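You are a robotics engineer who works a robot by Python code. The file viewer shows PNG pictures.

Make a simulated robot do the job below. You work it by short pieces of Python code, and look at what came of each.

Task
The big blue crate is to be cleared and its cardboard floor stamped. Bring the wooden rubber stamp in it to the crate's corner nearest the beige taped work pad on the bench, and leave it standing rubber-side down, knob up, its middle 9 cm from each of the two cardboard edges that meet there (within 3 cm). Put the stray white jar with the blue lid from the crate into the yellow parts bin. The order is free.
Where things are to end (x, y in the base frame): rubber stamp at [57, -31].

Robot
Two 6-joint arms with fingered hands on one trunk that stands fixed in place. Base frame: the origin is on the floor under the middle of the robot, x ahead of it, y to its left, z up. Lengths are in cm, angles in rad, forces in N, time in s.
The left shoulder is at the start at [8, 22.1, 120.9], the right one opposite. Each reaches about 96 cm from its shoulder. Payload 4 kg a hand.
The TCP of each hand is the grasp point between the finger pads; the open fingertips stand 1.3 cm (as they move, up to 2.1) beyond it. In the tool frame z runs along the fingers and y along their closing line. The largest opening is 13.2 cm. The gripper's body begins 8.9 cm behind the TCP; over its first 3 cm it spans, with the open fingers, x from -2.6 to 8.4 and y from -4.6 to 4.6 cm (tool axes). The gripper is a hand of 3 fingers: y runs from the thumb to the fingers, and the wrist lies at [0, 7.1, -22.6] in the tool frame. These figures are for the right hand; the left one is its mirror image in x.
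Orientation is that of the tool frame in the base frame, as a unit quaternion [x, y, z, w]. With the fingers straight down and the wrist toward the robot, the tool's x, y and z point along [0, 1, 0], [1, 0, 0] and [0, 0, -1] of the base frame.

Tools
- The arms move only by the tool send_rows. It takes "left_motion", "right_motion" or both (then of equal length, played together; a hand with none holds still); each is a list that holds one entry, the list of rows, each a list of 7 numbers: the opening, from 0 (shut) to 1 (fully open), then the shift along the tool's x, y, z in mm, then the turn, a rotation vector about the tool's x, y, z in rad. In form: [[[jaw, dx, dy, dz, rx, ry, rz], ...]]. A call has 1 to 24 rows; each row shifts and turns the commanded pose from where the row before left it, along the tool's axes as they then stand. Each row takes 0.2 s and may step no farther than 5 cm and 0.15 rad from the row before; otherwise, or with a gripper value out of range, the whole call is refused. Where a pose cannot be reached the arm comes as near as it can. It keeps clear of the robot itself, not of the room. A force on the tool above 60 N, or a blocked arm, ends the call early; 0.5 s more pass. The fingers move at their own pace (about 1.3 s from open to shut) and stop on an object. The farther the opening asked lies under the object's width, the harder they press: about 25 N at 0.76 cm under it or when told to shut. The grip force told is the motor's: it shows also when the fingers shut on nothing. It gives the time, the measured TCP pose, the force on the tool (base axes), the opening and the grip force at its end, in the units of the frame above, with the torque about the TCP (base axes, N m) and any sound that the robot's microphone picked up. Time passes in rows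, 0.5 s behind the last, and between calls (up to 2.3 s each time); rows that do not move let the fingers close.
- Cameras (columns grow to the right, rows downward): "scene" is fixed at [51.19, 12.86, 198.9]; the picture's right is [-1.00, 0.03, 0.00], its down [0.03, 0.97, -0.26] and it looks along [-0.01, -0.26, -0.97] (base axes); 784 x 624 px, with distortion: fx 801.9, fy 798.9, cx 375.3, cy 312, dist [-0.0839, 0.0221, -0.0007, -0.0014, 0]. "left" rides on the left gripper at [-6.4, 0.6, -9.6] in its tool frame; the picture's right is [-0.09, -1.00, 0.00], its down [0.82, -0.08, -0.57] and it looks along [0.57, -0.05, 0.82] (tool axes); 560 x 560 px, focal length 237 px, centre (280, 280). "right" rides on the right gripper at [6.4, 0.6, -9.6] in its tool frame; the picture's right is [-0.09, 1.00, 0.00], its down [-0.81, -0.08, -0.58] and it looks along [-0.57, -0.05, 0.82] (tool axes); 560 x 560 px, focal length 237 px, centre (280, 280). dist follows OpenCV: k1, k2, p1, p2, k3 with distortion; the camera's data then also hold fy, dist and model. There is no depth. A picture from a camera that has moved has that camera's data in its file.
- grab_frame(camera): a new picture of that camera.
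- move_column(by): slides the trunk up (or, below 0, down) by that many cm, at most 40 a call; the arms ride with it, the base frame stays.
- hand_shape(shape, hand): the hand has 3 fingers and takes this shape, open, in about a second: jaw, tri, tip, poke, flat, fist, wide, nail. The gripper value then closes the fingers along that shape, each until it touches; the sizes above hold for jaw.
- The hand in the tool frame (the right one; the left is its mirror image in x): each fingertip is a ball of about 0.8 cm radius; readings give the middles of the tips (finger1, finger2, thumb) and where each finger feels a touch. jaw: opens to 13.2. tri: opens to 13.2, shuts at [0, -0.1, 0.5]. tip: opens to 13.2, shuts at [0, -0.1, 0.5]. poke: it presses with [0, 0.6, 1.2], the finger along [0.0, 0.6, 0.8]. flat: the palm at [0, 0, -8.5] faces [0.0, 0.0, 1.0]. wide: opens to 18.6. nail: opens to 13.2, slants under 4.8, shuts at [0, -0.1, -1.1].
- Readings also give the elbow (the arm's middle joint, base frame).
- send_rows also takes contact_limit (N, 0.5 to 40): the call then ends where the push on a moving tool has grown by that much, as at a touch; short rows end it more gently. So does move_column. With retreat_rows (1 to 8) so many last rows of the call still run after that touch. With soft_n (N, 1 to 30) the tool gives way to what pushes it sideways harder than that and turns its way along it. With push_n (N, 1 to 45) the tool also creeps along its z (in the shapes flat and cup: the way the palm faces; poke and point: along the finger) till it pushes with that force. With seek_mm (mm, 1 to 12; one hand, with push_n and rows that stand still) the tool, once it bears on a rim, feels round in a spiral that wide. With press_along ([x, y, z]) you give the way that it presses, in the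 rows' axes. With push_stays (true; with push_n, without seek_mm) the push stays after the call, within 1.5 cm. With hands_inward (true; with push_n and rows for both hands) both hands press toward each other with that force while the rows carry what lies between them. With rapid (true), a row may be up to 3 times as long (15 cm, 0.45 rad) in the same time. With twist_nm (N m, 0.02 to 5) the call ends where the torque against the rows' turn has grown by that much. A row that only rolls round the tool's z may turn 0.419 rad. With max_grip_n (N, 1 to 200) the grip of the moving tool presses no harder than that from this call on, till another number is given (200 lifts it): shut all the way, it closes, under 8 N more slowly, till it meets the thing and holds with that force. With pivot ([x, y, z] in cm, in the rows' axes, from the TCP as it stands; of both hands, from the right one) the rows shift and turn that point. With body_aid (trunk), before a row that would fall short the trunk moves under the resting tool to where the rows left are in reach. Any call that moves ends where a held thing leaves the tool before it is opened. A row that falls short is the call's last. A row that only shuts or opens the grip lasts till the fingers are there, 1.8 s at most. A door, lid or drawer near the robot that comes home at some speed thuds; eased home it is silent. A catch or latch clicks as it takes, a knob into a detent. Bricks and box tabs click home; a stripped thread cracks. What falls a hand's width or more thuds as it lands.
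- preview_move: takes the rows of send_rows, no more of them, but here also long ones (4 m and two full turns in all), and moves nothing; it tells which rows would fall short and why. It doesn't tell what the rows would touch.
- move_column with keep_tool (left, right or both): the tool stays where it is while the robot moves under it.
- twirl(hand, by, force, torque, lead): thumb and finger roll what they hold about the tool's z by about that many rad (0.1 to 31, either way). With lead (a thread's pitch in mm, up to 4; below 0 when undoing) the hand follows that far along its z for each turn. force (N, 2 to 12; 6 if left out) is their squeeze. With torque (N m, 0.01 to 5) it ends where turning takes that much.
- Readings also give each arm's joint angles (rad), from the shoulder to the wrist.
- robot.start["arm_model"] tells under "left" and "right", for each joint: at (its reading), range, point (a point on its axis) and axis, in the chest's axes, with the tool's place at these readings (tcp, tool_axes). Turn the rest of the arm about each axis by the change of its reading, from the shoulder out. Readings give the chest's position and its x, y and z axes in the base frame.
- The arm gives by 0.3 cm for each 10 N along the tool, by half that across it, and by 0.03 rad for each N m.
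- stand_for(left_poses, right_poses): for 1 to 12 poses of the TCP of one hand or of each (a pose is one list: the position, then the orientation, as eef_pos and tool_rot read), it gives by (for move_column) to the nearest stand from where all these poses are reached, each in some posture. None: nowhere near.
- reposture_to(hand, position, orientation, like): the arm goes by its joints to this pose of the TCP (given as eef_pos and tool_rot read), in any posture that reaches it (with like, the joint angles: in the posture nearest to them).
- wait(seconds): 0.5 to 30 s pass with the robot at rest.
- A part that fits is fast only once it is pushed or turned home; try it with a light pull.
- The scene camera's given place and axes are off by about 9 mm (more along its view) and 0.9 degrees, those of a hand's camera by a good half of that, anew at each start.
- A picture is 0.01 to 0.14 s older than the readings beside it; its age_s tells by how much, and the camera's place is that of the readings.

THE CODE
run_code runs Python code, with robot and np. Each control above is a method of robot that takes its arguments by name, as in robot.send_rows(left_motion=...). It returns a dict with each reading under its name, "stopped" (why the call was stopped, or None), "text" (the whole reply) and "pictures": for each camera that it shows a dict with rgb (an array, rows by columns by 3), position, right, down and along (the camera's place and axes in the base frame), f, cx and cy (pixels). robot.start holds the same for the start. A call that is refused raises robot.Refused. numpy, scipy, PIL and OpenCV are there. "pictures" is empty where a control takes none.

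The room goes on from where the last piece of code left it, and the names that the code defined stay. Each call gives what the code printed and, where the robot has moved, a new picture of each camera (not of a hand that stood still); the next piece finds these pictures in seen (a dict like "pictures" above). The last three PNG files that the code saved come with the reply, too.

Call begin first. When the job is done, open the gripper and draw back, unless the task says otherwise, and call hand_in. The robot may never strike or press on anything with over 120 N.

Request:
begin()

```text
The code runs in /workdir/runs/start0.
time: 0.0
left_eef_pos: [53.25, 68.69, 82.01]
left_tool_rot: [0.685, 0.685, 0.248, -0.005]
left_contact_force: [-0.2, -0.4, -0.1]
left_torque: [0.0, 0.02, -0.03]
left_grip_width: 13.16
left_grasp_force: 0.0
left_shape: jaw
left_fingertips: [[-1.14, 7.42, 0.55], [1.14, 7.39, 0.51], [0.01, -7.53, 0.44]]
left_joint angles: [0.716, 0.649, 0.0, 1.354, -0.531, -2.012, -0.82]
left_elbow: [27.21, 38.6, 93.48]
right_eef_pos: [23.81, -24.26, 127.28]
right_tool_rot: [0.707, 0.707, 0.0, -0.001]
right_contact_force: [-0.2, 1.4, -0.3]
right_torque: [-0.01, 0.02, -0.04]
right_grip_width: 13.22
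right_grasp_force: 0.0
right_shape: jaw
right_fingertips: [[1.25, 7.44, 0.49], [-1.23, 7.41, 0.56], [-0.03, -7.54, 0.38]]
right_joint angles: [0.098, 1.417, 0.0, 2.286, 0.066, 1.885, -0.054]
right_elbow: [45.68, -25.9, 118.83]
trunk travel left (down, up): [-46.2, 37.8]
chest position: [0.46, 0.1, 120.97]
chest axes: [[1.0, 0.0, -0.0029], [0.0, 1.0, -0.0009], [0.0029, 0.0009, 1.0]]
at 0 s; pictures: scene, right, left
```

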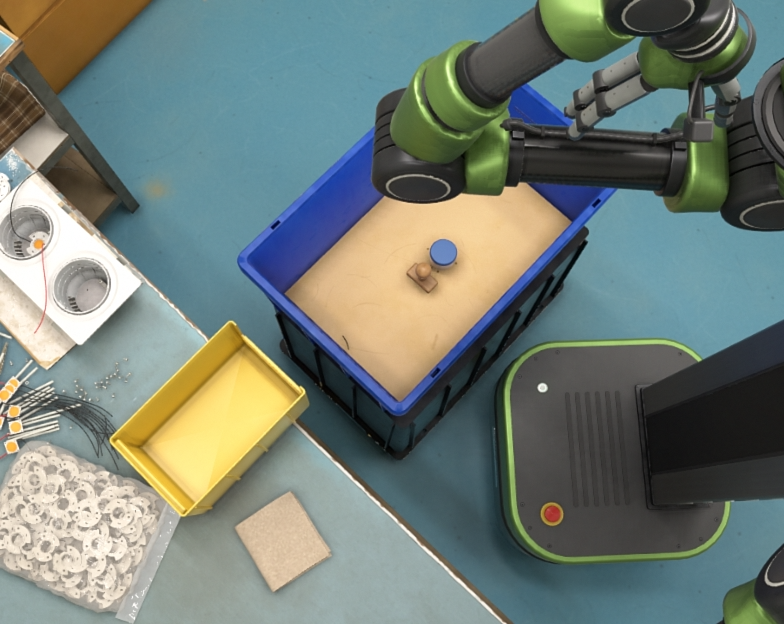

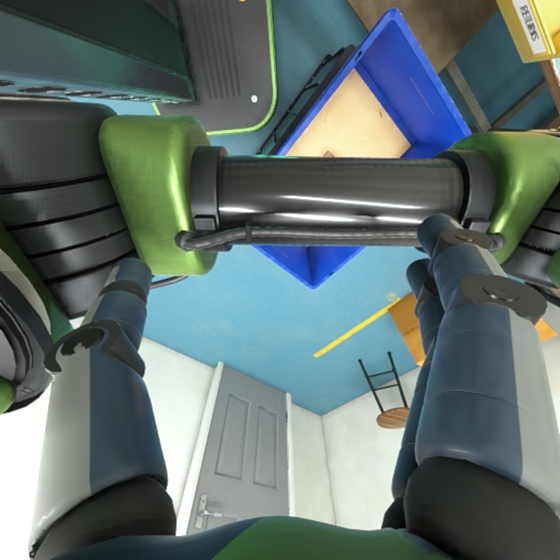

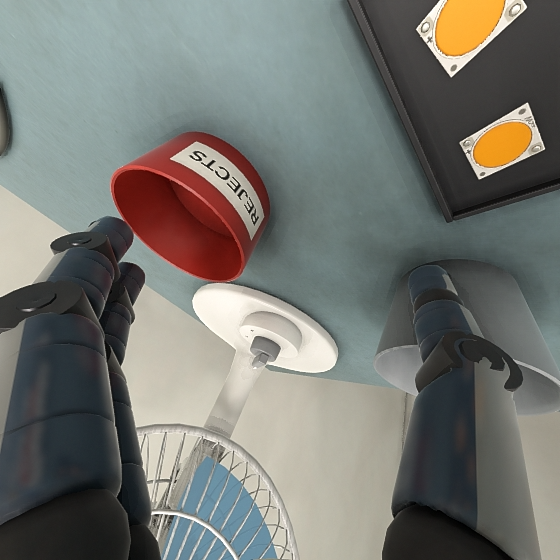

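```python
import pprint, cv2
from PIL import Image
s=robot.start
print(s.keys())
for k,v in s.items():
    if k not in('pictures','text'): print(k, v)
for k,p in s['pictures'].items():
    print(k,{a:b for a,b in p.items() if a!='rgb'})
im=s['pictures']['scene']['rgb']
Image.fromarray(im).resize((1568,1248),Image.LANCZOS).save('a.png')
Image.fromarray(im[200:330,370:500]).resize((1040,1040),Image.BICUBIC).save('b.png')
```

```text
dict_keys(['stopped', 'text', 'time', 'left_eef_pos', 'left_tool_rot', 'left_contact_force', 'left_torque', 'left_grip_width', 'left_grasp_force', 'left_shape', 'left_fingertips', 'left_joint angles', 'left_elbow', 'right_eef_pos', 'right_tool_rot', 'right_contact_force', 'right_torque', 'right_grip_width', 'right_grasp_force', 'right_shape', 'right_fingertips', 'right_joint angles', 'right_elbow', 'trunk travel left (down, up)', 'chest position', 'chest axes', 'pictures', 'arm_model'])
stopped None
time 0.0
left_eef_pos [53.25, 68.69, 82.01]
left_tool_rot [0.685, 0.685, 0.248, -0.005]
left_contact_force [-0.2, -0.4, -0.1]
left_torque [0.0, 0.02, -0.03]
left_grip_width 13.16
left_grasp_force 0.0
left_shape jaw
left_fingertips [[-1.14, 7.42, 0.55], [1.14, 7.39, 0.51], [0.01, -7.53, 0.44]]
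left_joint angles [0.716, 0.649, 0.0, 1.354, -0.531, -2.012, -0.82]
left_elbow [27.21, 38.6, 93.48]
right_eef_pos [23.81, -24.26, 127.28]
right_tool_rot [0.707, 0.707, 0.0, -0.001]
right_contact_force [-0.2, 1.4, -0.3]
right_torque [-0.01, 0.02, -0.04]
right_grip_width 13.22
right_grasp_force 0.0
right_shape jaw
right_fingertips [[1.25, 7.44, 0.49], [-1.23, 7.41, 0.56], [-0.03, -7.54, 0.38]]
right_joint angles [0.098, 1.417, 0.0, 2.286, 0.066, 1.885, -0.054]
right_elbow [45.68, -25.9, 118.83]
trunk travel left (down, up) [-46.2, 37.8]
chest position [0.46, 0.1, 120.97]
chest axes [[1.0, 0.0, -0.0029], [0.0, 1.0, -0.0009], [0.0029, 0.0009, 1.0]]
arm_model {'left': {'at': [0.71558, 0.64944, 0.0, 1.35438, -0.52988, -2.01254, -0.82013], 'range': [[-1.8675, 1.8675], [-1.15192, 2.16421], [0.0, 0.0], [0.03491, 2.56563], [-2.86234, 2.86234], [-2.00713, 2.00713], [-3.00197, 3.00197]], 'point': [[7.62, 21.96, 10.42], [7.65, 21.97, 0.06], [12.81, 26.44, -8.88], [27.13, 38.85, -27.44], [35.82, 46.42, -26.26], [51.73, 60.26, -16.45], [49.32, 62.4, -22.66]], 'axis': [[-0.0029, -0.0009, 1.0], [0.6561, -0.7547, 0.0012], [0.0, 0.0, 0.0], [0.6561, -0.7547, 0.0012], [-0.6838, -0.5951, -0.4221], [0.7275, -0.5117, -0.4571], [0.3431, -0.3057, 0.8882]], 'slides': [False, False, False, False, False, False, False], 'tcp': [52.75, 68.51, -38.58], 'tool_axes': [[-0.0618, 0.9362, 0.3461], [0.9385, -0.0635, 0.3394], [0.3397, 0.3458, -0.8747]]}, 'right': {'at': [0.09809, 1.41703, 0.0, 2.28708, 0.06597, 1.88461, -0.05498], 'range': [[-1.8675, 1.8675], [-1.15192, 2.16421], [0.0, 0.0], [0.03491, 2.56563], [-2.86234, 2.86234], [-2.00713, 2.00713], [-3.00197, 3.00197]], 'point': [[7.62, -22.21, 10.38], [7.65, -22.2, 0.01], [18.72, -23.28, -1.68], [45.11, -25.88, -1.88], [42.47, -25.64, 9.4], [30.07, -24.44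, 29.04], [25.6, -24.43, 23.65]], 'axis': [[0.0029, 0.0009, -1.0], [-0.0979, -0.9952, -0.0012], [0.0, 0.0, 0.0], [-0.0979, -0.9952, -0.0012], [-0.5332, 0.0514, 0.8444], [-0.0424, -0.9985, 0.0341], [-0.6391, 0.0009, -0.7691]], 'slides': [False, False, False, False, False, False, False], 'tcp': [23.11, -24.42, 6.44], 'tool_axes': [[0.0001, 1.0, 0.001], [1.0, -0.0001, 0.0048], [0.0048, 0.001, -1.0]]}}
scene {'position': array([ 51.19,  12.86, 198.9 ]), 'right': array([-0.9996,  0.0273,  0.    ]), 'down': array([ 0.0264,  0.9665, -0.2553]), 'along': array([-0.007 , -0.2552, -0.9669]), 'f': 801.9, 'cx': 375.3, 'cy': 312.0, 'fy': 798.9, 'dist': array([-0.0839,  0.0221, -0.0007, -0.0014,  0.    ]), 'model': 'radial', 'age_s': 0.075}
right {'position': array([ 24.4 , -17.96, 136.93]), 'right': array([ 0.9957, -0.0929, -0.    ]), 'down': array([-0.076 , -0.8144,  0.5753]), 'along': array([-0.0535, -0.5728, -0.8179]), 'f': 236.8, 'cx': 280.0, 'cy': 280.0, 'age_s': 0.087}
left {'position': array([50.91, 59.44, 88.23]), 'right': array([-0.9306, -0.0239, -0.3654]), 'down': array([-0.3128,  0.571 ,  0.7591]), 'along': array([ 0.1906,  0.8205, -0.5388]), 'f': 236.8, 'cx': 280.0, 'cy': 280.0, 'age_s': 0.087}
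at 0 s; pictures: a.png, b.png
```

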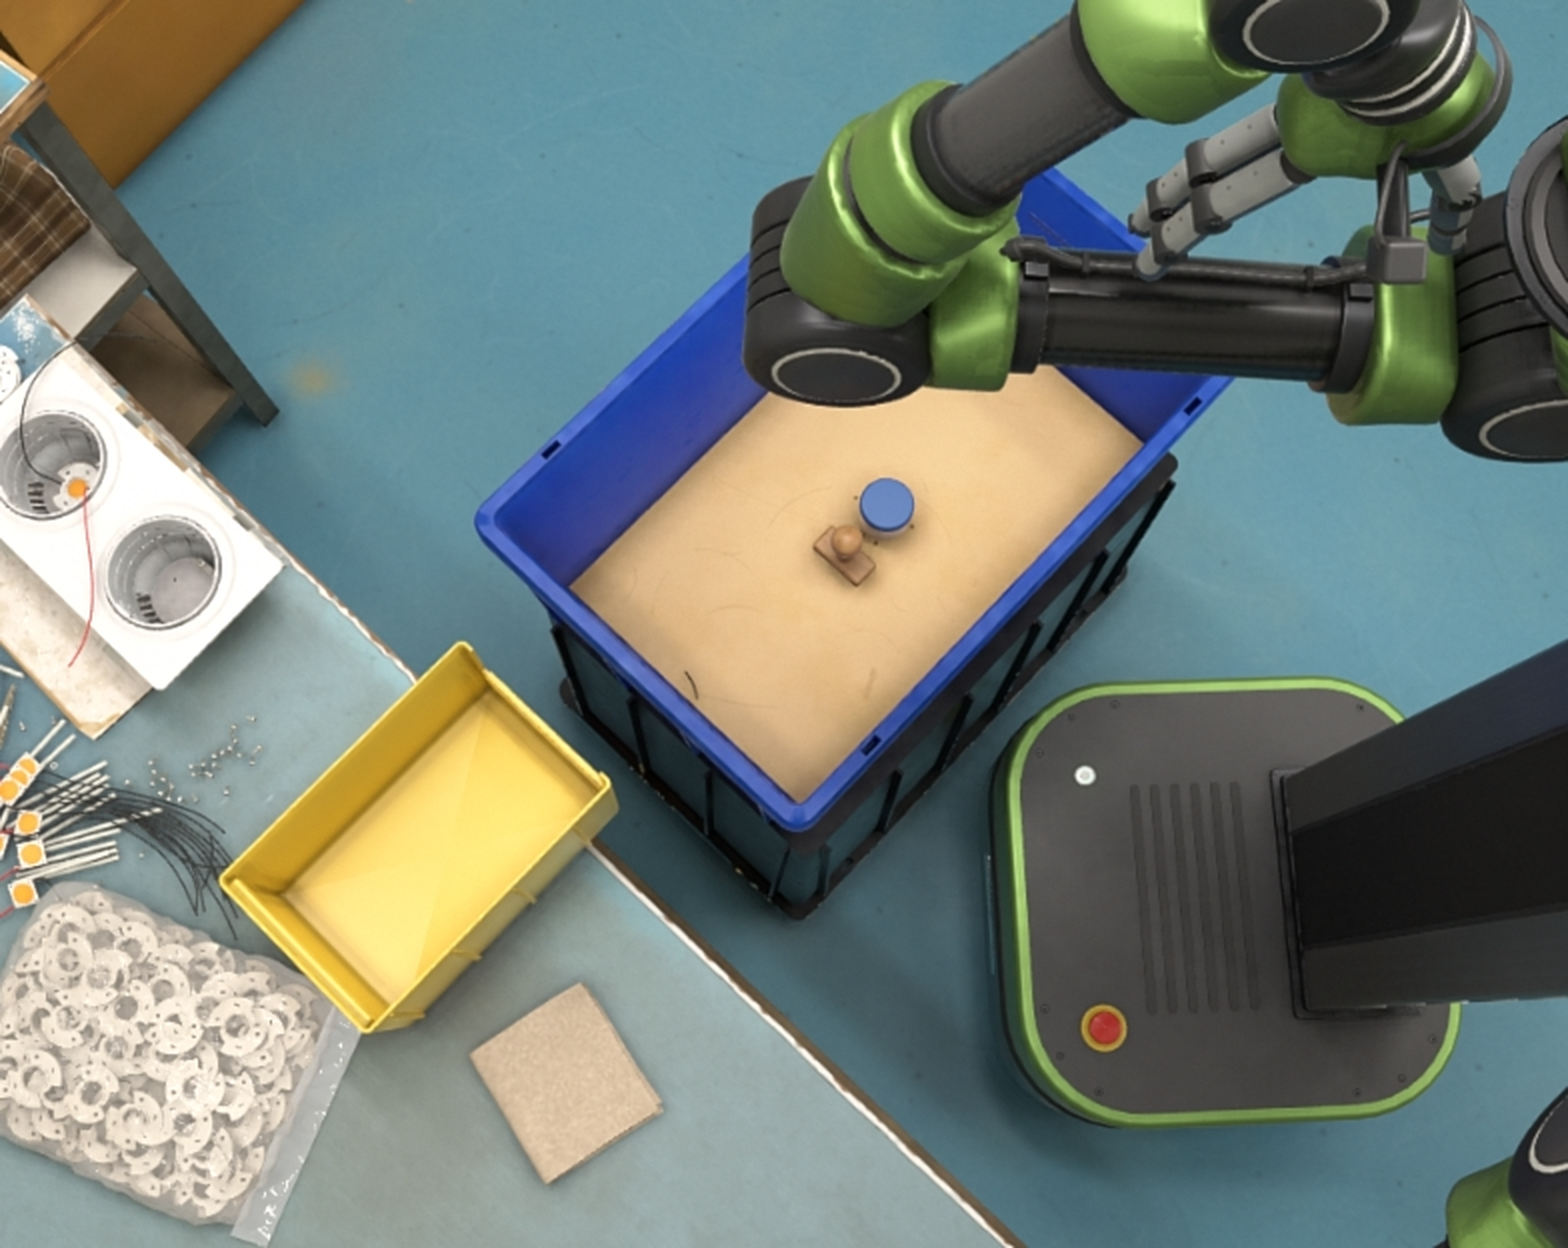

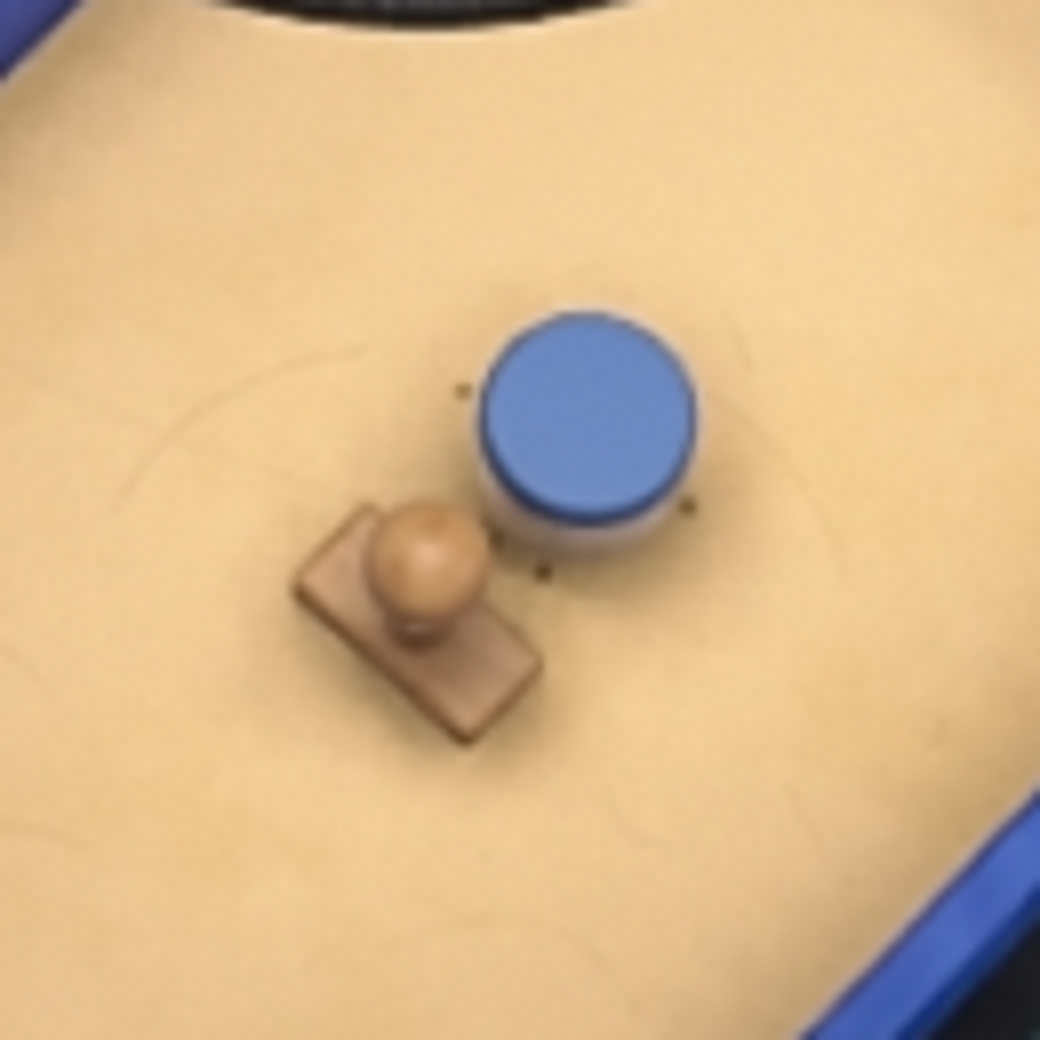

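```python
from scipy.spatial.transform import Rotation as Rot
np.set_printoptions(precision=2,suppress=True,linewidth=150)
def ray(p,u,v):
    if 'dist' in p and p['dist'] is not None:
        K=np.array([[p['f'],0,p['cx']],[0,p.get('fy',p['f']),p['cy']],[0,0,1]])
        x,y=cv2.undistortPoints(np.array([[[u,v]]],float),K,np.array(p['dist'])).ravel()
    else:
        x=(u-p['cx'])/p['f']; y=(v-p['cy'])/p['f']
    d=np.array(p['along'])+x*np.array(p['right'])+y*np.array(p['down'])
    return np.array(p['position'],float),d/np.linalg.norm(d)
def onz(p,u,v,z):
    o,d=ray(p,u,v); return o+d*(z-o[2])/d[2]
def proj(p,X):
    X=np.array(X,float)-p['position']
    c=np.array([X@p['right'],X@p['down'],X@p['along']])
    if 'dist' in p and p['dist'] is not None:
        K=np.array([[p['f'],0,p['cx']],[0,p.get('fy',p['f']),p['cy']],[0,0,1]])
        return cv2.projectPoints(c[None],np.zeros(3),np.zeros(3),K,np.array(p['dist']))[0].ravel()
    return np.array([p['cx']+p['f']*c[0]/c[2],p['cy']+p['f']*c[1]/c[2]])
def tri(*obs):
    A=np.zeros((3,3));b=np.zeros(3);rs=[]
    for p,u,v in obs:
        o,d=ray(p,u,v);M=np.eye(3)-np.outer(d,d);A+=M;b+=M@o;rs.append((o,M))
    X=np.linalg.solve(A,b)
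    return X,np.array([np.linalg.norm(M@(X-o)) for o,M in rs])
S0=s['pictures']['scene'];R0=s['pictures']['right'];L0=s['pictures']['left']
print(tri((S0,400,416),(R0,394,7)))
print(tri((S0,525,84),(R0,311,289)))
print(tri((S0,238,261),(R0,472,135)))
for z in (40,45,48,50,55):
    print(z,onz(S0,285,293,z),onz(S0,572,221,z),onz(S0,422,277,z),onz(S0,443,256,z))
Image.fromarray(R0['rgb'][0:300,260:560]).resize((1200,1200),Image.BICUBIC).save('a.png')
```

```text
(array([46.94, -3.63, 71.53]), array([0.2, 0.2]))
(array([ 28.13, -46.92,  98.75]), array([0.51, 0.51]))
(array([ 72.49, -28.85,  68.7 ]), array([2.39, 2.39]))
40 [ 68.55 -33.66  40.  ] [  7.64 -48.02  40.  ] [ 40.15 -36.35  40.  ] [ 35.56 -40.84  40.  ]
45 [ 68.01 -32.19  45.  ] [  9.01 -46.1   45.  ] [ 40.5 -34.8  45. ] [ 36.05 -39.15  45.  ]
48 [ 67.68 -31.31  48.  ] [  9.84 -44.95  48.  ] [ 40.7  -33.87  48.  ] [ 36.35 -38.14  48.  ]
50 [ 67.46 -30.73  50.  ] [ 10.38 -44.19  50.  ] [ 40.84 -33.25  50.  ] [ 36.54 -37.46  50.  ]
55 [ 66.92 -29.27  55.  ] [ 11.75 -42.27  55.  ] [ 41.19 -31.7   55.  ] [ 37.03 -35.77  55.  ]
at 0 s; pictures: a.png
```

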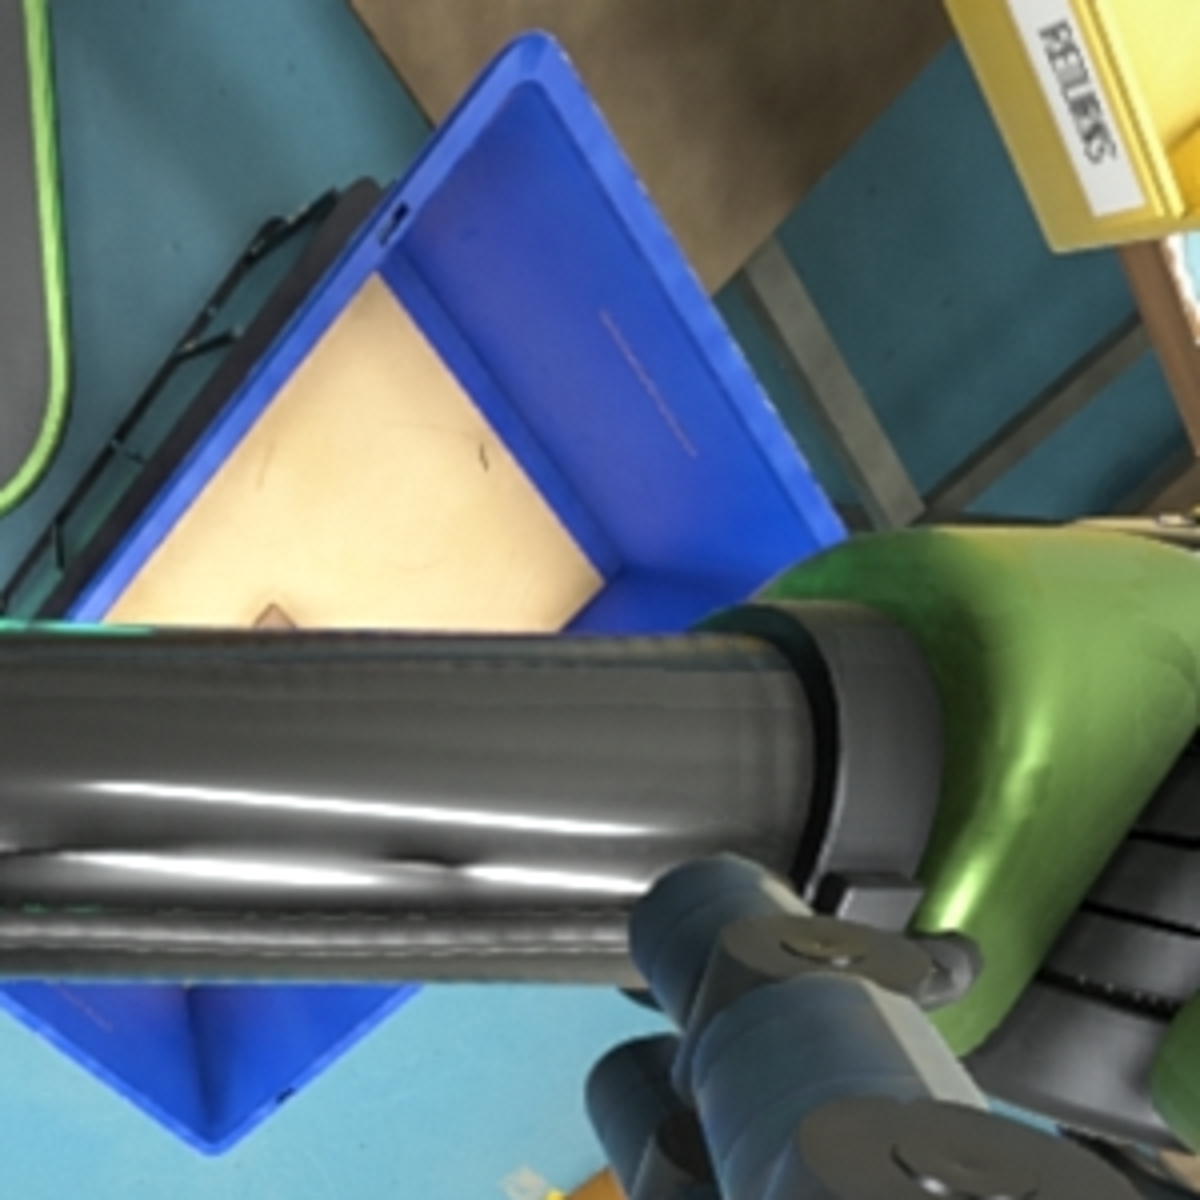

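```python
print(tri((S0,285,293),(R0,411.2,145.5)))
print(tri((S0,346,342),(R0,381,114)))
from scipy.optimize import least_squares
AM=s['arm_model']
def fk(side,q,chest=None,full=False):
    m=AM[side]; chest=np.array(s['chest position']) if chest is None else np.array(chest)
    R=np.eye(3);t=np.zeros(3);pts=[]
    for i in range(7):
        p=np.array(m['point'][i]);a=np.array(m['axis'][i]);pts.append(R@p+t+chest)
        if np.linalg.norm(a)<.5: continue
        Ri=Rot.from_rotvec(a/np.linalg.norm(a)*(q[i]-m['at'][i])).as_matrix()
        t=t+R@(p-Ri@p);R=R@Ri
    P=R@np.array(m['tcp'])+t+chest; T=R@np.array(m['tool_axes']).T
    return (P,T,pts) if full else (P,T)
def ik(side,P,T,q0,chest=None):
    rg=np.array(AM[side]['range']);idx=[0,1,3,4,5,6]
    def f(x):
        q=np.zeros(7);q[idx]=x;p,t=fk(side,q,chest)
        return np.r_[p-P,20*Rot.from_matrix(t@T.T).as_rotvec()]
    x0=np.clip(np.array(q0)[idx],rg[idx,0]+1e-3,rg[idx,1]-1e-3)
    r=least_squares(f,x0,bounds=(rg[idx,0],rg[idx,1]))
    q=np.zeros(7);q[idx]=r.x
    return q,np.linalg.norm(r.fun)
def allik(side,P,T,chest=None,n=25):
    rg=np.array(AM[side]['range']);rs=np.random.RandomState(0);out=[]
    for i in range(n):
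        q,e=ik(side,P,T,rg[:,0]+rs.rand(7)*(rg[:,1]-rg[:,0]),chest)
        if e<.05 and not any(np.abs(q-o).max()<.05 for o in out): out.append(q)
    return out
def Tdown(yaw,tilt=0):
    # tool y points along azimuth yaw (deg); tilt>0: fingers lean toward tool +y
    c,s_=np.cos(np.radians(yaw)),np.sin(np.radians(yaw))
    T=np.array([[-s_,c,0],[c,s_,0],[0,0,-1]]).T
    return T@Rot.from_rotvec([-np.radians(tilt),0,0]).as_matrix()
print(fk('right',s['right_joint angles'],full=True))
for P in ([40,-35,100],[40,-35,80],[38,-36,52],[57,-31,53],[73,1,85],[73,1,100]):
  for yaw in (0,45,-45,90,-90,135,-135,180):
    print(P,yaw,allik('right',np.array(P,float),Tdown(yaw),n=10))
```

```text
(array([ 67.66, -31.33,  46.07]), array([0.57, 0.57]))
(array([ 55.84, -21.2 ,  46.84]), array([0.21, 0.21]))
(array([ 23.59, -24.33, 127.43]), array([[ 0.,  1.,  0.],
       [ 1., -0.,  0.],
       [ 0.,  0., -1.]]), [array([  8.08, -22.11, 131.35]), array([  8.11, -22.1 , 120.98]), array([ 19.18, -23.18, 119.29]), array([ 45.57, -25.78, 119.09]), array([ 42.94, -25.54, 130.37]), array([ 30.56, -24.34, 150.03]), array([ 26.09, -24.33, 144.64])])
[40, -35, 100] 0 []
[40, -35, 100] 45 []
[40, -35, 100] -45 []
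[40, -35, 100] 90 []
[40, -35, 100] -90 []
[40, -35, 100] 135 []
[40, -35, 100] -135 []
[40, -35, 100] 180 []
[40, -35, 80] 0 []
[40, -35, 80] 45 []
[40, -35, 80] -45 []
[40, -35, 80] 90 [array([ 0.18, -0.  ,  0.  ,  2.27,  2.38,  1.99,  0.97]), array([ 0.18, -0.  ,  0.  ,  2.27, -0.76, -1.99, -2.18])]
[40, -35, 80] -90 []
[40, -35, 80] 135 [array([ 0.29, -0.12,  0.  ,  2.39,  2.83,  1.64,  0.37]), array([ 0.29, -0.12,  0.  ,  2.39, -0.31, -1.64, -2.77])]
[40, -35, 80] -135 [array([ 0.59, -0.  ,  0.  ,  2.27, -2.39,  1.98, -0.96]), array([ 0.59, -0.01,  0.  ,  2.27,  0.75, -1.98,  2.18])]
[40, -35, 80] 180 [array([ 0.48, -0.12,  0.  ,  2.39, -2.84,  1.63, -0.36]), array([ 0.48, -0.12,  0.  ,  2.39,  0.3 , -1.63,  2.78])]
[38, -36, 52] 0 []
[38, -36, 52] 45 [array([ 0.25, -0.03,  0.  ,  1.45,  2.54,  1.78,  2.09]), array([ 0.25, -0.03,  0.  ,  1.45, -0.6 , -1.78, -1.06])]
[38, -36, 52] -45 []
[38, -36, 52] 90 [array([ 0.23, -0.17,  0.  ,  1.59,  2.44,  1.31,  1.49]), array([ 0.23, -0.17,  0.  ,  1.59, -0.71, -1.31, -1.65])]
[38, -36, 52] -90 [array([ 0.61, -0.02,  0.  ,  1.43, -2.57,  1.83, -2.15]), array([ 0.62, -0.02,  0.  ,  1.43,  0.57, -1.83,  0.99])]
[38, -36, 52] 135 [array([ 0.35, -0.28,  0.  ,  1.69, -0.39, -0.8 , -2.52])]
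[38, -36, 52] -135 [array([ 0.65, -0.16,  0.  ,  1.58, -2.44,  1.37, -1.56]), array([ 0.65, -0.16,  0.  ,  1.58,  0.7 , -1.37,  1.58])]
[38, -36, 52] 180 [array([ 0.55, -0.27,  0.  ,  1.68, -2.68,  0.84, -0.76]), array([ 0.55, -0.27,  0.  ,  1.68,  0.46, -0.84,  2.38])]
[57, -31, 53] 0 []
[57, -31, 53] 45 [array([0.07, 0.57, 0.  , 0.62, 2.63, 1.68, 2.35]), array([ 0.07,  0.57,  0.  ,  0.62, -0.51, -1.68, -0.79])]
[57, -31, 53] -45 [array([ 0.25,  0.7 ,  0.  ,  0.38, -2.81,  1.7 , -2.67]), array([ 0.25,  0.7 ,  0.  ,  0.38,  0.33, -1.71,  0.47])]
[57, -31, 53] 90 [array([0.04, 0.35, 0.  , 0.99, 2.43, 1.37, 1.69]), array([ 0.04,  0.35,  0.  ,  0.99, -0.72, -1.37, -1.45])]
[57, -31, 53] -90 [array([ 0.32,  0.45,  0.  ,  0.84, -2.49,  1.55, -1.99]), array([ 0.32,  0.45,  0.  ,  0.84,  0.66, -1.55,  1.15])]
[57, -31, 53] 135 [array([0.09, 0.19, 0.  , 1.21, 2.59, 0.91, 0.93]), array([ 0.09,  0.19,  0.  ,  1.21, -0.55, -0.91, -2.22])]
[57, -31, 53] -135 [array([ 0.31,  0.25,  0.  ,  1.13, -2.46,  1.12, -1.32]), array([ 0.31,  0.25,  0.  ,  1.13,  0.68, -1.12,  1.82])]
[57, -31, 53] 180 [array([ 0.21,  0.15,  0.  ,  1.26,  0.2 , -0.74,  2.83])]
[73, 1, 85] 0 []
[73, 1, 85] 45 []
[73, 1, 85] -45 []
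[73, 1, 85] 90 []
[73, 1, 85] -90 [array([-0.24,  0.95,  0.  ,  0.87, -2.47,  1.62, -1.22]), array([-0.24,  0.95,  0.  ,  0.88,  0.67, -1.62,  1.92])]
[73, 1, 85] 135 [array([-0.44,  0.92,  0.  ,  0.93,  2.49,  1.58,  1.12]), array([-0.44,  0.92,  0.  ,  0.93, -0.65, -1.58, -2.02])]
[73, 1, 85] -135 [array([-0.29,  0.8 ,  0.  ,  1.17, -2.83,  1.35, -0.46]), array([-0.29,  0.8 ,  0.  ,  1.17,  0.32, -1.35,  2.68])]
[73, 1, 85] 180 [array([-0.38,  0.79,  0.  ,  1.19, -0.25, -1.33, -2.78])]
[73, 1, 100] 0 []
[73, 1, 100] 45 []
[73, 1, 100] -45 []
[73, 1, 100] 90 []
[73, 1, 100] -90 [array([-0.24,  1.13,  0.  ,  0.98, -2.44,  1.83, -1.04]), array([-0.24,  1.12,  0.  ,  0.98,  0.7 , -1.83,  2.1 ])]
[73, 1, 100] 135 [array([-0.44,  1.1 ,  0.  ,  1.03,  2.47,  1.8 ,  0.95]), array([-0.44,  1.1 ,  0.  ,  1.03, -0.67, -1.8 , -2.19])]
[73, 1, 100] -135 [array([-0.29,  1.  ,  0.  ,  1.25, -2.83,  1.61, -0.38]), array([-0.29,  1.  ,  0.  ,  1.25,  0.31, -1.61,  2.77])]
[73, 1, 100] 180 [array([-0.38,  0.99,  0.  ,  1.27, -0.24, -1.6 , -2.85])]
at 0 s; pictures: none, as the robot has not moved
```

```python
rim=[onz(S0,u,v,71.3) for u,v in ((400,416),(238,261),(522,80),(620,188))]
print(np.array(rim))
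print(onz(R0,311,289,71.3),onz(R0,394,7,71.3))
print('floor',onz(S0,285,293,46.5),onz(S0,572,221,46.5),onz(S0,385,196,46.5),onz(S0,527,182,46.5),onz(R0,355,68,46.5))
print('bin', tri((S0,303,389),(R0,554,55)))
for z in (80,85,88):
    print(z,[onz(S0,u,v,z) for u,v in ((232,322),(304,389),(183,514),(111,440))])
def segd(a,b,c,d):
    A=np.linspace(a,b,40);B=np.linspace(c,d,80)
    return np.linalg.norm(A[:,None]-B[None],axis=2).min()
rim[2]=onz(R0,311,289,71.3); rim[3]=rim[0]+rim[2]-rim[1]
print(np.array(rim))
def rimclr(q,chest):
    P,T,pts=fk('right',q,chest,True)
    return [round(min(segd(a,b,rim[i],rim[(i+1)%4]) for i in range(4)),1) for a,b in ((pts[3],pts[5]),(pts[5],pts[6]))],pts[3],pts[5]
for dz in (0,5,8,12,16):
    ch=np.array(s['chest position'])+[0,0,dz]
    for P in ([36.5,-37.5,50.5],[40.5,-34,52],[57,-31,52],[38,-36,85],[50,-25,100],[75,3,100],[75,3,80]):
        q,e=ik('right',np.array(P,float),Tdown(135),[.3,0,0,1.5,2.6,1,.9],ch)
        print(dz,P,q,round(e,2),rimclr(q,ch))
```

```text
[[ 46.8   -3.51  71.3 ]
 [ 73.04 -30.32  71.3 ]
 [ 22.64 -63.46  71.3 ]
 [  7.2  -41.97  71.3 ]]
[ 30.5  -68.74  71.3 ] [47.15 -3.72 71.3 ]
floor [ 67.84 -31.75  46.5 ] [  9.42 -45.53  46.5 ] [ 47.42 -51.95  46.5 ] [ 17.99 -54.37  46.5 ] [46.78 -9.35 46.5 ]
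bin (array([ 62.11, -10.06,  90.38]), array([5.07, 5.07]))
80 [array([ 72.31, -17.53,  80.  ]), array([61.33, -6.85, 80.  ]), array([79.03, 11.14, 80.  ]), array([90.11,  0.16, 80.  ])]
85 [array([ 71.42, -16.25,  85.  ]), array([60.9 , -6.02, 85.  ]), array([77.86, 11.21, 85.  ]), array([88.47,  0.69, 85.  ])]
88 [array([ 70.89, -15.48,  88.  ]), array([60.64, -5.52, 88.  ]), array([77.15, 11.25, 88.  ]), array([87.49,  1.01, 88.  ])]
[[ 46.8   -3.51  71.3 ]
 [ 73.04 -30.32  71.3 ]
 [ 30.5  -68.74  71.3 ]
 [  4.25 -41.93  71.3 ]]
0 [36.5, -37.5, 50.5] [ 0.42 -0.29  0.    1.65  2.79  0.73  0.55] 0.0 ([np.float64(5.5), np.float64(11.4)], array([  1.71, -19.14,  83.96]), array([ 31.5 , -32.5 ,  73.06]))
0 [40.5, -34, 52] [ 0.25 -0.24  0.    1.65  2.68  0.84  0.74] 0.0 ([np.float64(6.6), np.float64(11.8)], array([  3.32, -20.82,  83.62]), array([ 35.5 , -29.  ,  74.56]))
0 [57, -31, 52] [0.09 0.2  0.   1.17 2.58 0.88 0.95] 0.0 ([np.float64(11.0), np.float64(12.0)], array([ 19.34, -23.06,  85.02]), array([ 52.  , -26.  ,  74.56]))
0 [38, -36, 85] [ 0.34 -0.05  0.    2.51  2.85  1.8   0.28] 0.0 ([np.float64(15.9), np.float64(34.6)], array([ 10.01, -22.7 ,  83.34]), array([ 33.  , -31.  , 107.57]))
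0 [50, -25, 100] [-0.11  0.44  0.    2.34  2.46  2.01  0.32] 4.1 ([np.float64(17.4), np.float64(45.3)], array([ 27.33, -19.94,  88.63]), array([ 42.9 , -18.24, 119.27]))
0 [75, 3, 100] [-0.45  1.2   0.    0.82  2.48  1.72  1.04] 0.0 ([np.float64(39.9), np.float64(52.1)], array([ 40.82,  -6.19, 111.11]), array([ 70.  ,   8.  , 122.56]))
0 [75, 3, 80] [-0.45  1.06  0.    0.52  2.47  1.37  1.31] 0.0 ([np.float64(33.7), np.float64(35.8)], array([ 39.2 ,  -6.97, 105.99]), array([ 70.  ,   8.  , 102.56]))
5 [36.5, -37.5, 50.5] [ 0.42 -0.24  0.    1.45  2.72  0.59  0.64] 0.0 ([np.float64(7.0), np.float64(11.4)], array([  3.5 , -19.94,  88.64]), array([ 31.5 , -32.5 ,  73.06]))
5 [40.5, -34, 52] [ 0.25 -0.19  0.    1.45  2.61  0.71  0.84] 0.0 ([np.float64(8.2), np.float64(11.8)], array([  4.98, -21.24,  88.43]), array([ 35.5 , -29.  ,  74.56]))
5 [57, -31, 52] [0.09 0.27 0.   0.91 2.48 0.73 1.1 ] 0.0 ([np.float64(12.5), np.float64(12.0)], array([ 21.83, -23.29,  90.9 ]), array([ 52.  , -26.  ,  74.56]))
5 [38, -36, 85] [ 0.34 -0.16  0.    2.43  2.86  1.62  0.33] 0.0 ([np.float64(22.1), np.float64(34.6)], array([  6.14, -21.32,  88.35]), array([ 33.  , -31.  , 107.57]))
5 [50, -25, 100] [-0.07  0.36  0.    2.3   2.54  2.01  0.4 ] 1.87 ([np.float64(21.1), np.float64(46.6)], array([ 25.06, -20.82,  92.34]), array([ 43.9 , -19.46, 121.1 ]))
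5 [75, 3, 100] [-0.45  1.13  0.    0.81  2.49  1.66  1.08] 0.0 ([np.float64(42.4), np.float64(52.1)], array([ 40.12,  -6.53, 113.6 ]), array([ 70.  ,   8.  , 122.56]))
5 [75, 3, 80] [-0.45  1.14  0.    0.21  2.43  1.18  1.46] 0.4 ([np.float64(37.6), np.float64(35.5)], array([ 40.18,  -6.52, 113.77]), array([ 69.47,   7.7 , 102.62]))
8 [36.5, -37.5, 50.5] [ 0.42 -0.2   0.    1.31  2.65  0.5   0.72] 0.0 ([np.float64(7.9), np.float64(11.4)], array([  4.96, -20.6 ,  91.45]), array([ 31.5 , -32.5 ,  73.06]))
8 [40.5, -34, 52] [ 0.25 -0.15  0.    1.32  2.55  0.63  0.92] 0.0 ([np.float64(9.0), np.float64(11.8)], array([  6.38, -21.59,  91.34]), array([ 35.5 , -29.  ,  74.56]))
8 [57, -31, 52] [0.09 0.35 0.   0.69 2.36 0.62 1.25] 0.0 ([np.float64(12.5), np.float64(12.0)], array([ 24.46, -23.53,  95.05]), array([ 52.  , -26.  ,  74.56]))
8 [38, -36, 85] [ 0.34 -0.21  0.    2.37  2.86  1.52  0.36] 0.0 ([np.float64(25.4), np.float64(34.6)], array([  4.37, -20.68,  91.51]), array([ 33.  , -31.  , 107.57]))
8 [50, -25, 100] [-0.06  0.33  0.    2.27  2.58  2.01  0.44] 0.44 ([np.float64(23.6), np.float64(47.4)], array([ 23.97, -21.12,  94.81]), array([ 44.73, -19.9 , 122.23]))
8 [75, 3, 100] [-0.45  1.1   0.    0.79  2.49  1.61  1.12] 0.0 ([np.float64(44.2), np.float64(52.1)], array([ 39.73,  -6.72, 115.41]), array([ 70.  ,   8.  , 122.56]))
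8 [75, 3, 80] [-0.45  1.09  0.    0.21  2.41  1.12  1.5 ] 1.11 ([np.float64(37.9), np.float64(35.0)], array([ 39.71,  -6.8 , 115.28]), array([ 68.57,   7.16, 102.76]))
12 [36.5, -37.5, 50.5] [ 0.42 -0.12  0.    1.1   2.49  0.39  0.9 ] 0.0 ([np.float64(9.0), np.float64(11.4)], array([  7.53, -21.75,  95.3 ]), array([ 31.5 , -32.5 ,  73.06]))
12 [40.5, -34, 52] [ 0.25 -0.08  0.    1.11  2.42  0.52  1.07] 0.0 ([np.float64(10.0), np.float64(11.8)], array([  8.88, -22.23,  95.3 ]), array([ 35.5 , -29.  ,  74.56]))
12 [57, -31, 52] [0.09 0.54 0.   0.21 1.92 0.44 1.76] 0.96 ([np.float64(13.4), np.float64(12.7)], array([ 30.54, -24.19, 102.77]), array([ 51.02, -26.11,  75.18]))
12 [38, -36, 85] [ 0.34 -0.26  0.    2.29  2.86  1.39  0.4 ] 0.0 ([np.float64(29.2), np.float64(34.6)], array([  2.59, -20.04,  95.76]), array([ 33.  , -31.  , 107.56]))
12 [50, -25, 100] [-0.06  0.25  0.    2.23  2.6   1.93  0.5 ] 0.0 ([np.float64(26.7), np.float64(47.6)], array([ 21.27, -21.32,  97.67]), array([ 45.  , -20.  , 122.56]))
12 [75, 3, 100] [-0.45  1.06  0.    0.74  2.49  1.55  1.17] 0.0 ([np.float64(47.0), np.float64(52.1)], array([ 39.3 ,  -6.93, 118.23]), array([ 70.  ,   8.  , 122.56]))
12 [75, 3, 80] [-0.45  1.04  0.    0.21  2.39  1.04  1.56] 2.21 ([np.float64(37.9), np.float64(34.4)], array([ 39.01,  -7.23, 117.33]), array([ 67.22,   6.33, 103.04]))
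16 [36.5, -37.5, 50.5] [ 0.42 -0.01  0.    0.81  2.11  0.27  1.3 ] 0.0 ([np.float64(10.0), np.float64(11.4)], array([ 11.35, -23.47,  99.46]), array([ 31.5 , -32.5 ,  73.06]))
16 [40.5, -34, 52] [0.25 0.02 0.   0.85 2.17 0.41 1.35] 0.0 ([np.float64(10.9), np.float64(11.8)], array([ 12.59, -23.18,  99.58]), array([ 35.5 , -29.  ,  74.56]))
16 [57, -31, 52] [0.11 0.49 0.   0.21 1.73 0.39 1.95] 3.95 ([np.float64(16.0), np.float64(14.4)], array([ 29.17, -24.33, 105.8 ]), array([ 48.39, -26.37,  77.33]))
16 [38, -36, 85] [ 0.35 -0.29  0.    2.2   2.85  1.27  0.43] 0.0 ([np.float64(32.4), np.float64(34.6)], array([  1.42, -19.62,  99.97]), array([ 33.  , -31.  , 107.56]))
16 [50, -25, 100] [-0.06  0.17  0.    2.19  2.62  1.82  0.57] 0.0 ([np.float64(30.0), np.float64(47.6)], array([ 18.43, -21.48, 100.74]), array([ 45.  , -20.  , 122.56]))
16 [75, 3, 100] [-0.45  1.05  0.    0.66  2.49  1.47  1.23] 0.0 ([np.float64(50.4), np.float64(52.1)], array([ 39.06,  -7.04, 121.63]), array([ 70.  ,   8.  , 122.56]))
16 [75, 3, 80] [-0.45  0.98  0.    0.21  2.35  0.96  1.62] 3.48 ([np.float64(37.7), np.float64(33.9)], array([ 38.22,  -7.73, 119.46]), array([ 65.73,   5.37, 103.45]))
at 0 s; pictures: none, as the robot has not moved
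```

```python
def show(r,side='right'):
    print('stopped',r['stopped'])
    for k in ('eef_pos','tool_rot','contact_force','torque','grip_width','grasp_force','joint angles','elbow'):
        print(' ',k,r.get(side+'_'+k),end=';')
    print('\n  chest',r.get('chest position'))
    for l in r['text'].split('\n'):
        if any(w in l.lower() for w in('sound','touch','short','heard','click','thud')): print('  >',l)
cur=robot.move_column(by=14,contact_limit=10)
print(cur['text'])
```

```text
time: 9.3
left_eef_pos: [53.2, 68.71, 95.86]
left_tool_rot: [0.686, 0.684, 0.247, -0.003]
left_contact_force: [-0.7, -0.3, 0.0]
left_torque: [0.05, -0.01, -0.03]
left_grip_width: 13.16
left_grasp_force: 0.0
left_shape: jaw
left_fingertips: [[-1.14, 7.42, 0.55], [1.14, 7.39, 0.51], [0.01, -7.53, 0.44]]
left_joint angles: [0.716, 0.653, 0.0, 1.356, -0.531, -2.018, -0.824]
left_elbow: [27.6, 39.12, 107.2]
right_eef_pos: [23.79, -24.17, 141.36]
right_tool_rot: [0.707, 0.707, -0.001, 0.0]
right_contact_force: [0.6, -0.5, 0.4]
right_torque: [0.01, 0.01, -0.03]
right_grip_width: 13.22
right_grasp_force: 0.0
right_shape: jaw
right_fingertips: [[1.25, 7.44, 0.49], [-1.23, 7.41, 0.56], [-0.03, -7.54, 0.38]]
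right_joint angles: [0.098, 1.424, 0.0, 2.281, 0.066, 1.881, -0.054]
right_elbow: [45.29, -25.78, 133.21]
trunk travel left (down, up): [-60.2, 23.8]
chest position: [0.48, 0.21, 134.72]
chest axes: [[1.0, 0.0, -0.0029], [0.0, 1.0, -0.001], [0.0029, 0.001, 1.0]]
at 9 s; pictures: scene, right, left
```

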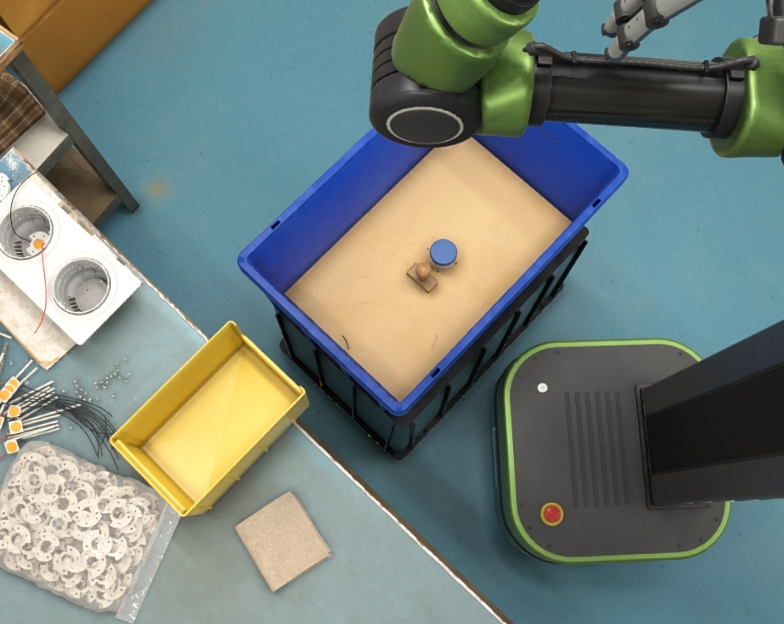

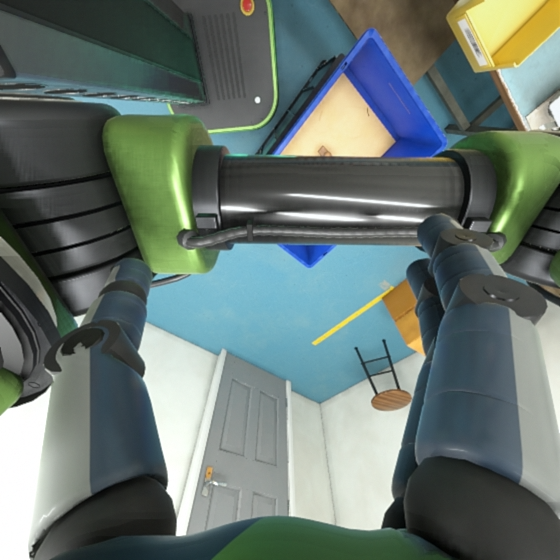

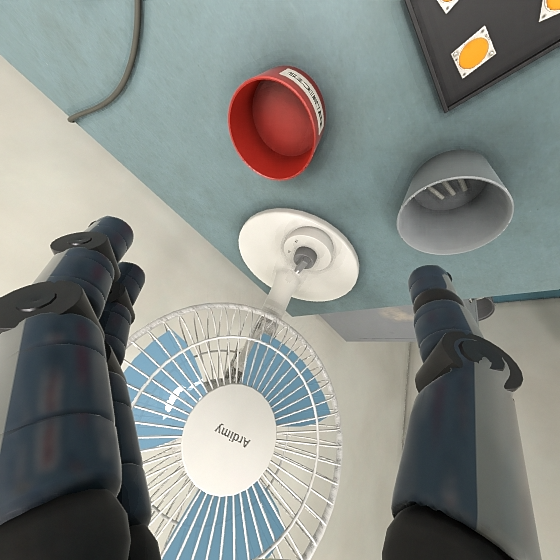

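```python
S1=seen['scene'];R1=seen['right'];L1=seen['left']
ch=cur['chest position']
P=np.array([50,-32,100.]);T=Tdown(125)
q,e=ik('right',P,T,[.3,0,0,1.5,2.6,1,.9],ch);print(q,e)
cur=robot.reposture_to(hand='right',position=P.tolist(),orientation=Rot.from_matrix(T).as_quat().tolist(),like=q.tolist())
show(cur)
```

```text
[0.11 0.24 0.   2.18 2.61 1.87 0.54] 5.0152009011266844e-14
stopped None
  eef_pos [49.89, -31.96, 100.04];  tool_rot [-0.301, 0.954, -0.001, -0.001];  contact_force [0.0, -0.6, 0.2];  torque [0.02, -0.02, -0.01];  grip_width 13.22;  grasp_force 0.0;  joint angles [0.112, 0.243, 0.0, 2.189, 2.611, 1.876, 0.538];  elbow [20.35, -23.62, 99.25];
  chest [0.44, 0.2, 134.72]
at 14 s; pictures: scene, right
```

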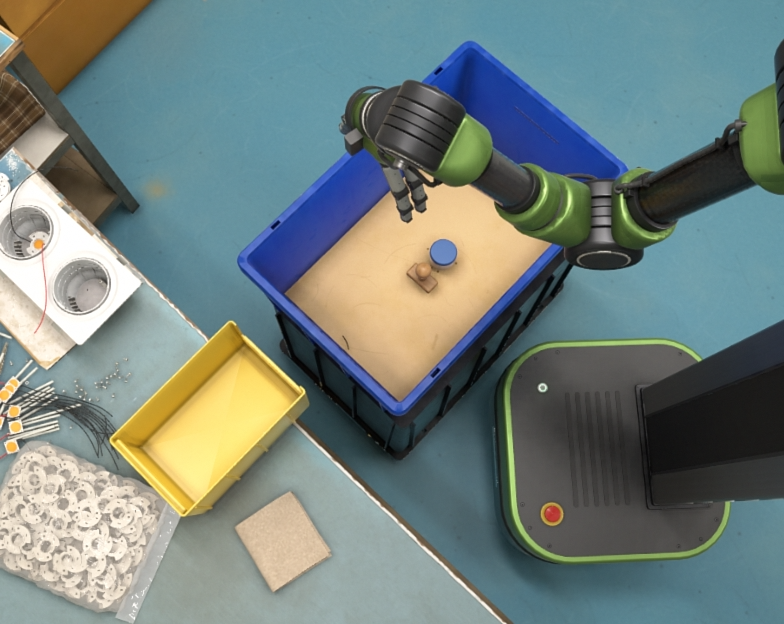

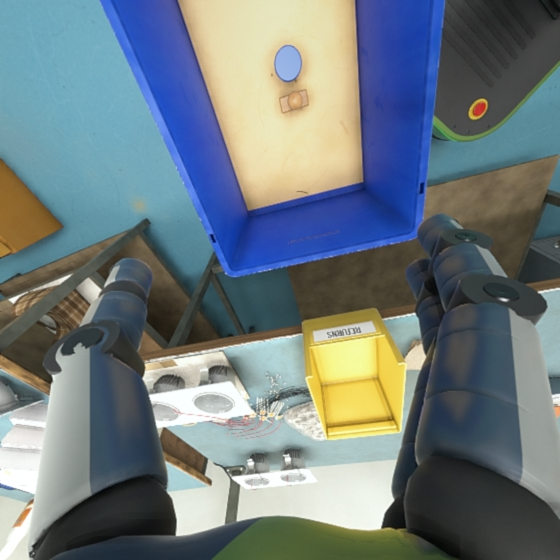

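```python
S2=seen['scene'];R2=seen['right']
from PIL import ImageDraw
def crop(p,x0,y0,x1,y1,k,name,marks=()):
    im=Image.fromarray(p['rgb'][y0:y1,x0:x1]).resize(((x1-x0)*k,(y1-y0)*k),Image.BICUBIC)
    d=ImageDraw.Draw(im)
    st=10 if x1-x0<=150 else 20
    for x in range((x0+st-1)//st*st,x1,st):
        d.line([((x-x0+.5)*k,0),((x-x0+.5)*k,8)],fill=(255,0,0));d.text(((x-x0+.5)*k+2,8),str(x),fill=(255,0,0))
    for y in range((y0+st-1)//st*st,y1,st):
        d.line([(0,(y-y0+.5)*k),(8,(y-y0+.5)*k)],fill=(255,0,0));d.text((10,(y-y0+.5)*k-4),str(y),fill=(255,0,0))
    for X in marks:
        u,v=proj(p,X);u=(u-x0+.5)*k;v=(v-y0+.5)*k
        d.line([(u-6,v),(u+6,v)],fill=(255,0,255));d.line([(u,v-6),(u,v+6)],fill=(255,0,255))
    im.save(name)
crop(R2,290,300,430,450,7,'a.png')
crop(S2,100,310,320,530,5,'b.png')
crop(R2,250,30,330,130,10,'c.png')
```

```text
at 14 s; pictures: a.png, b.png, c.png
```

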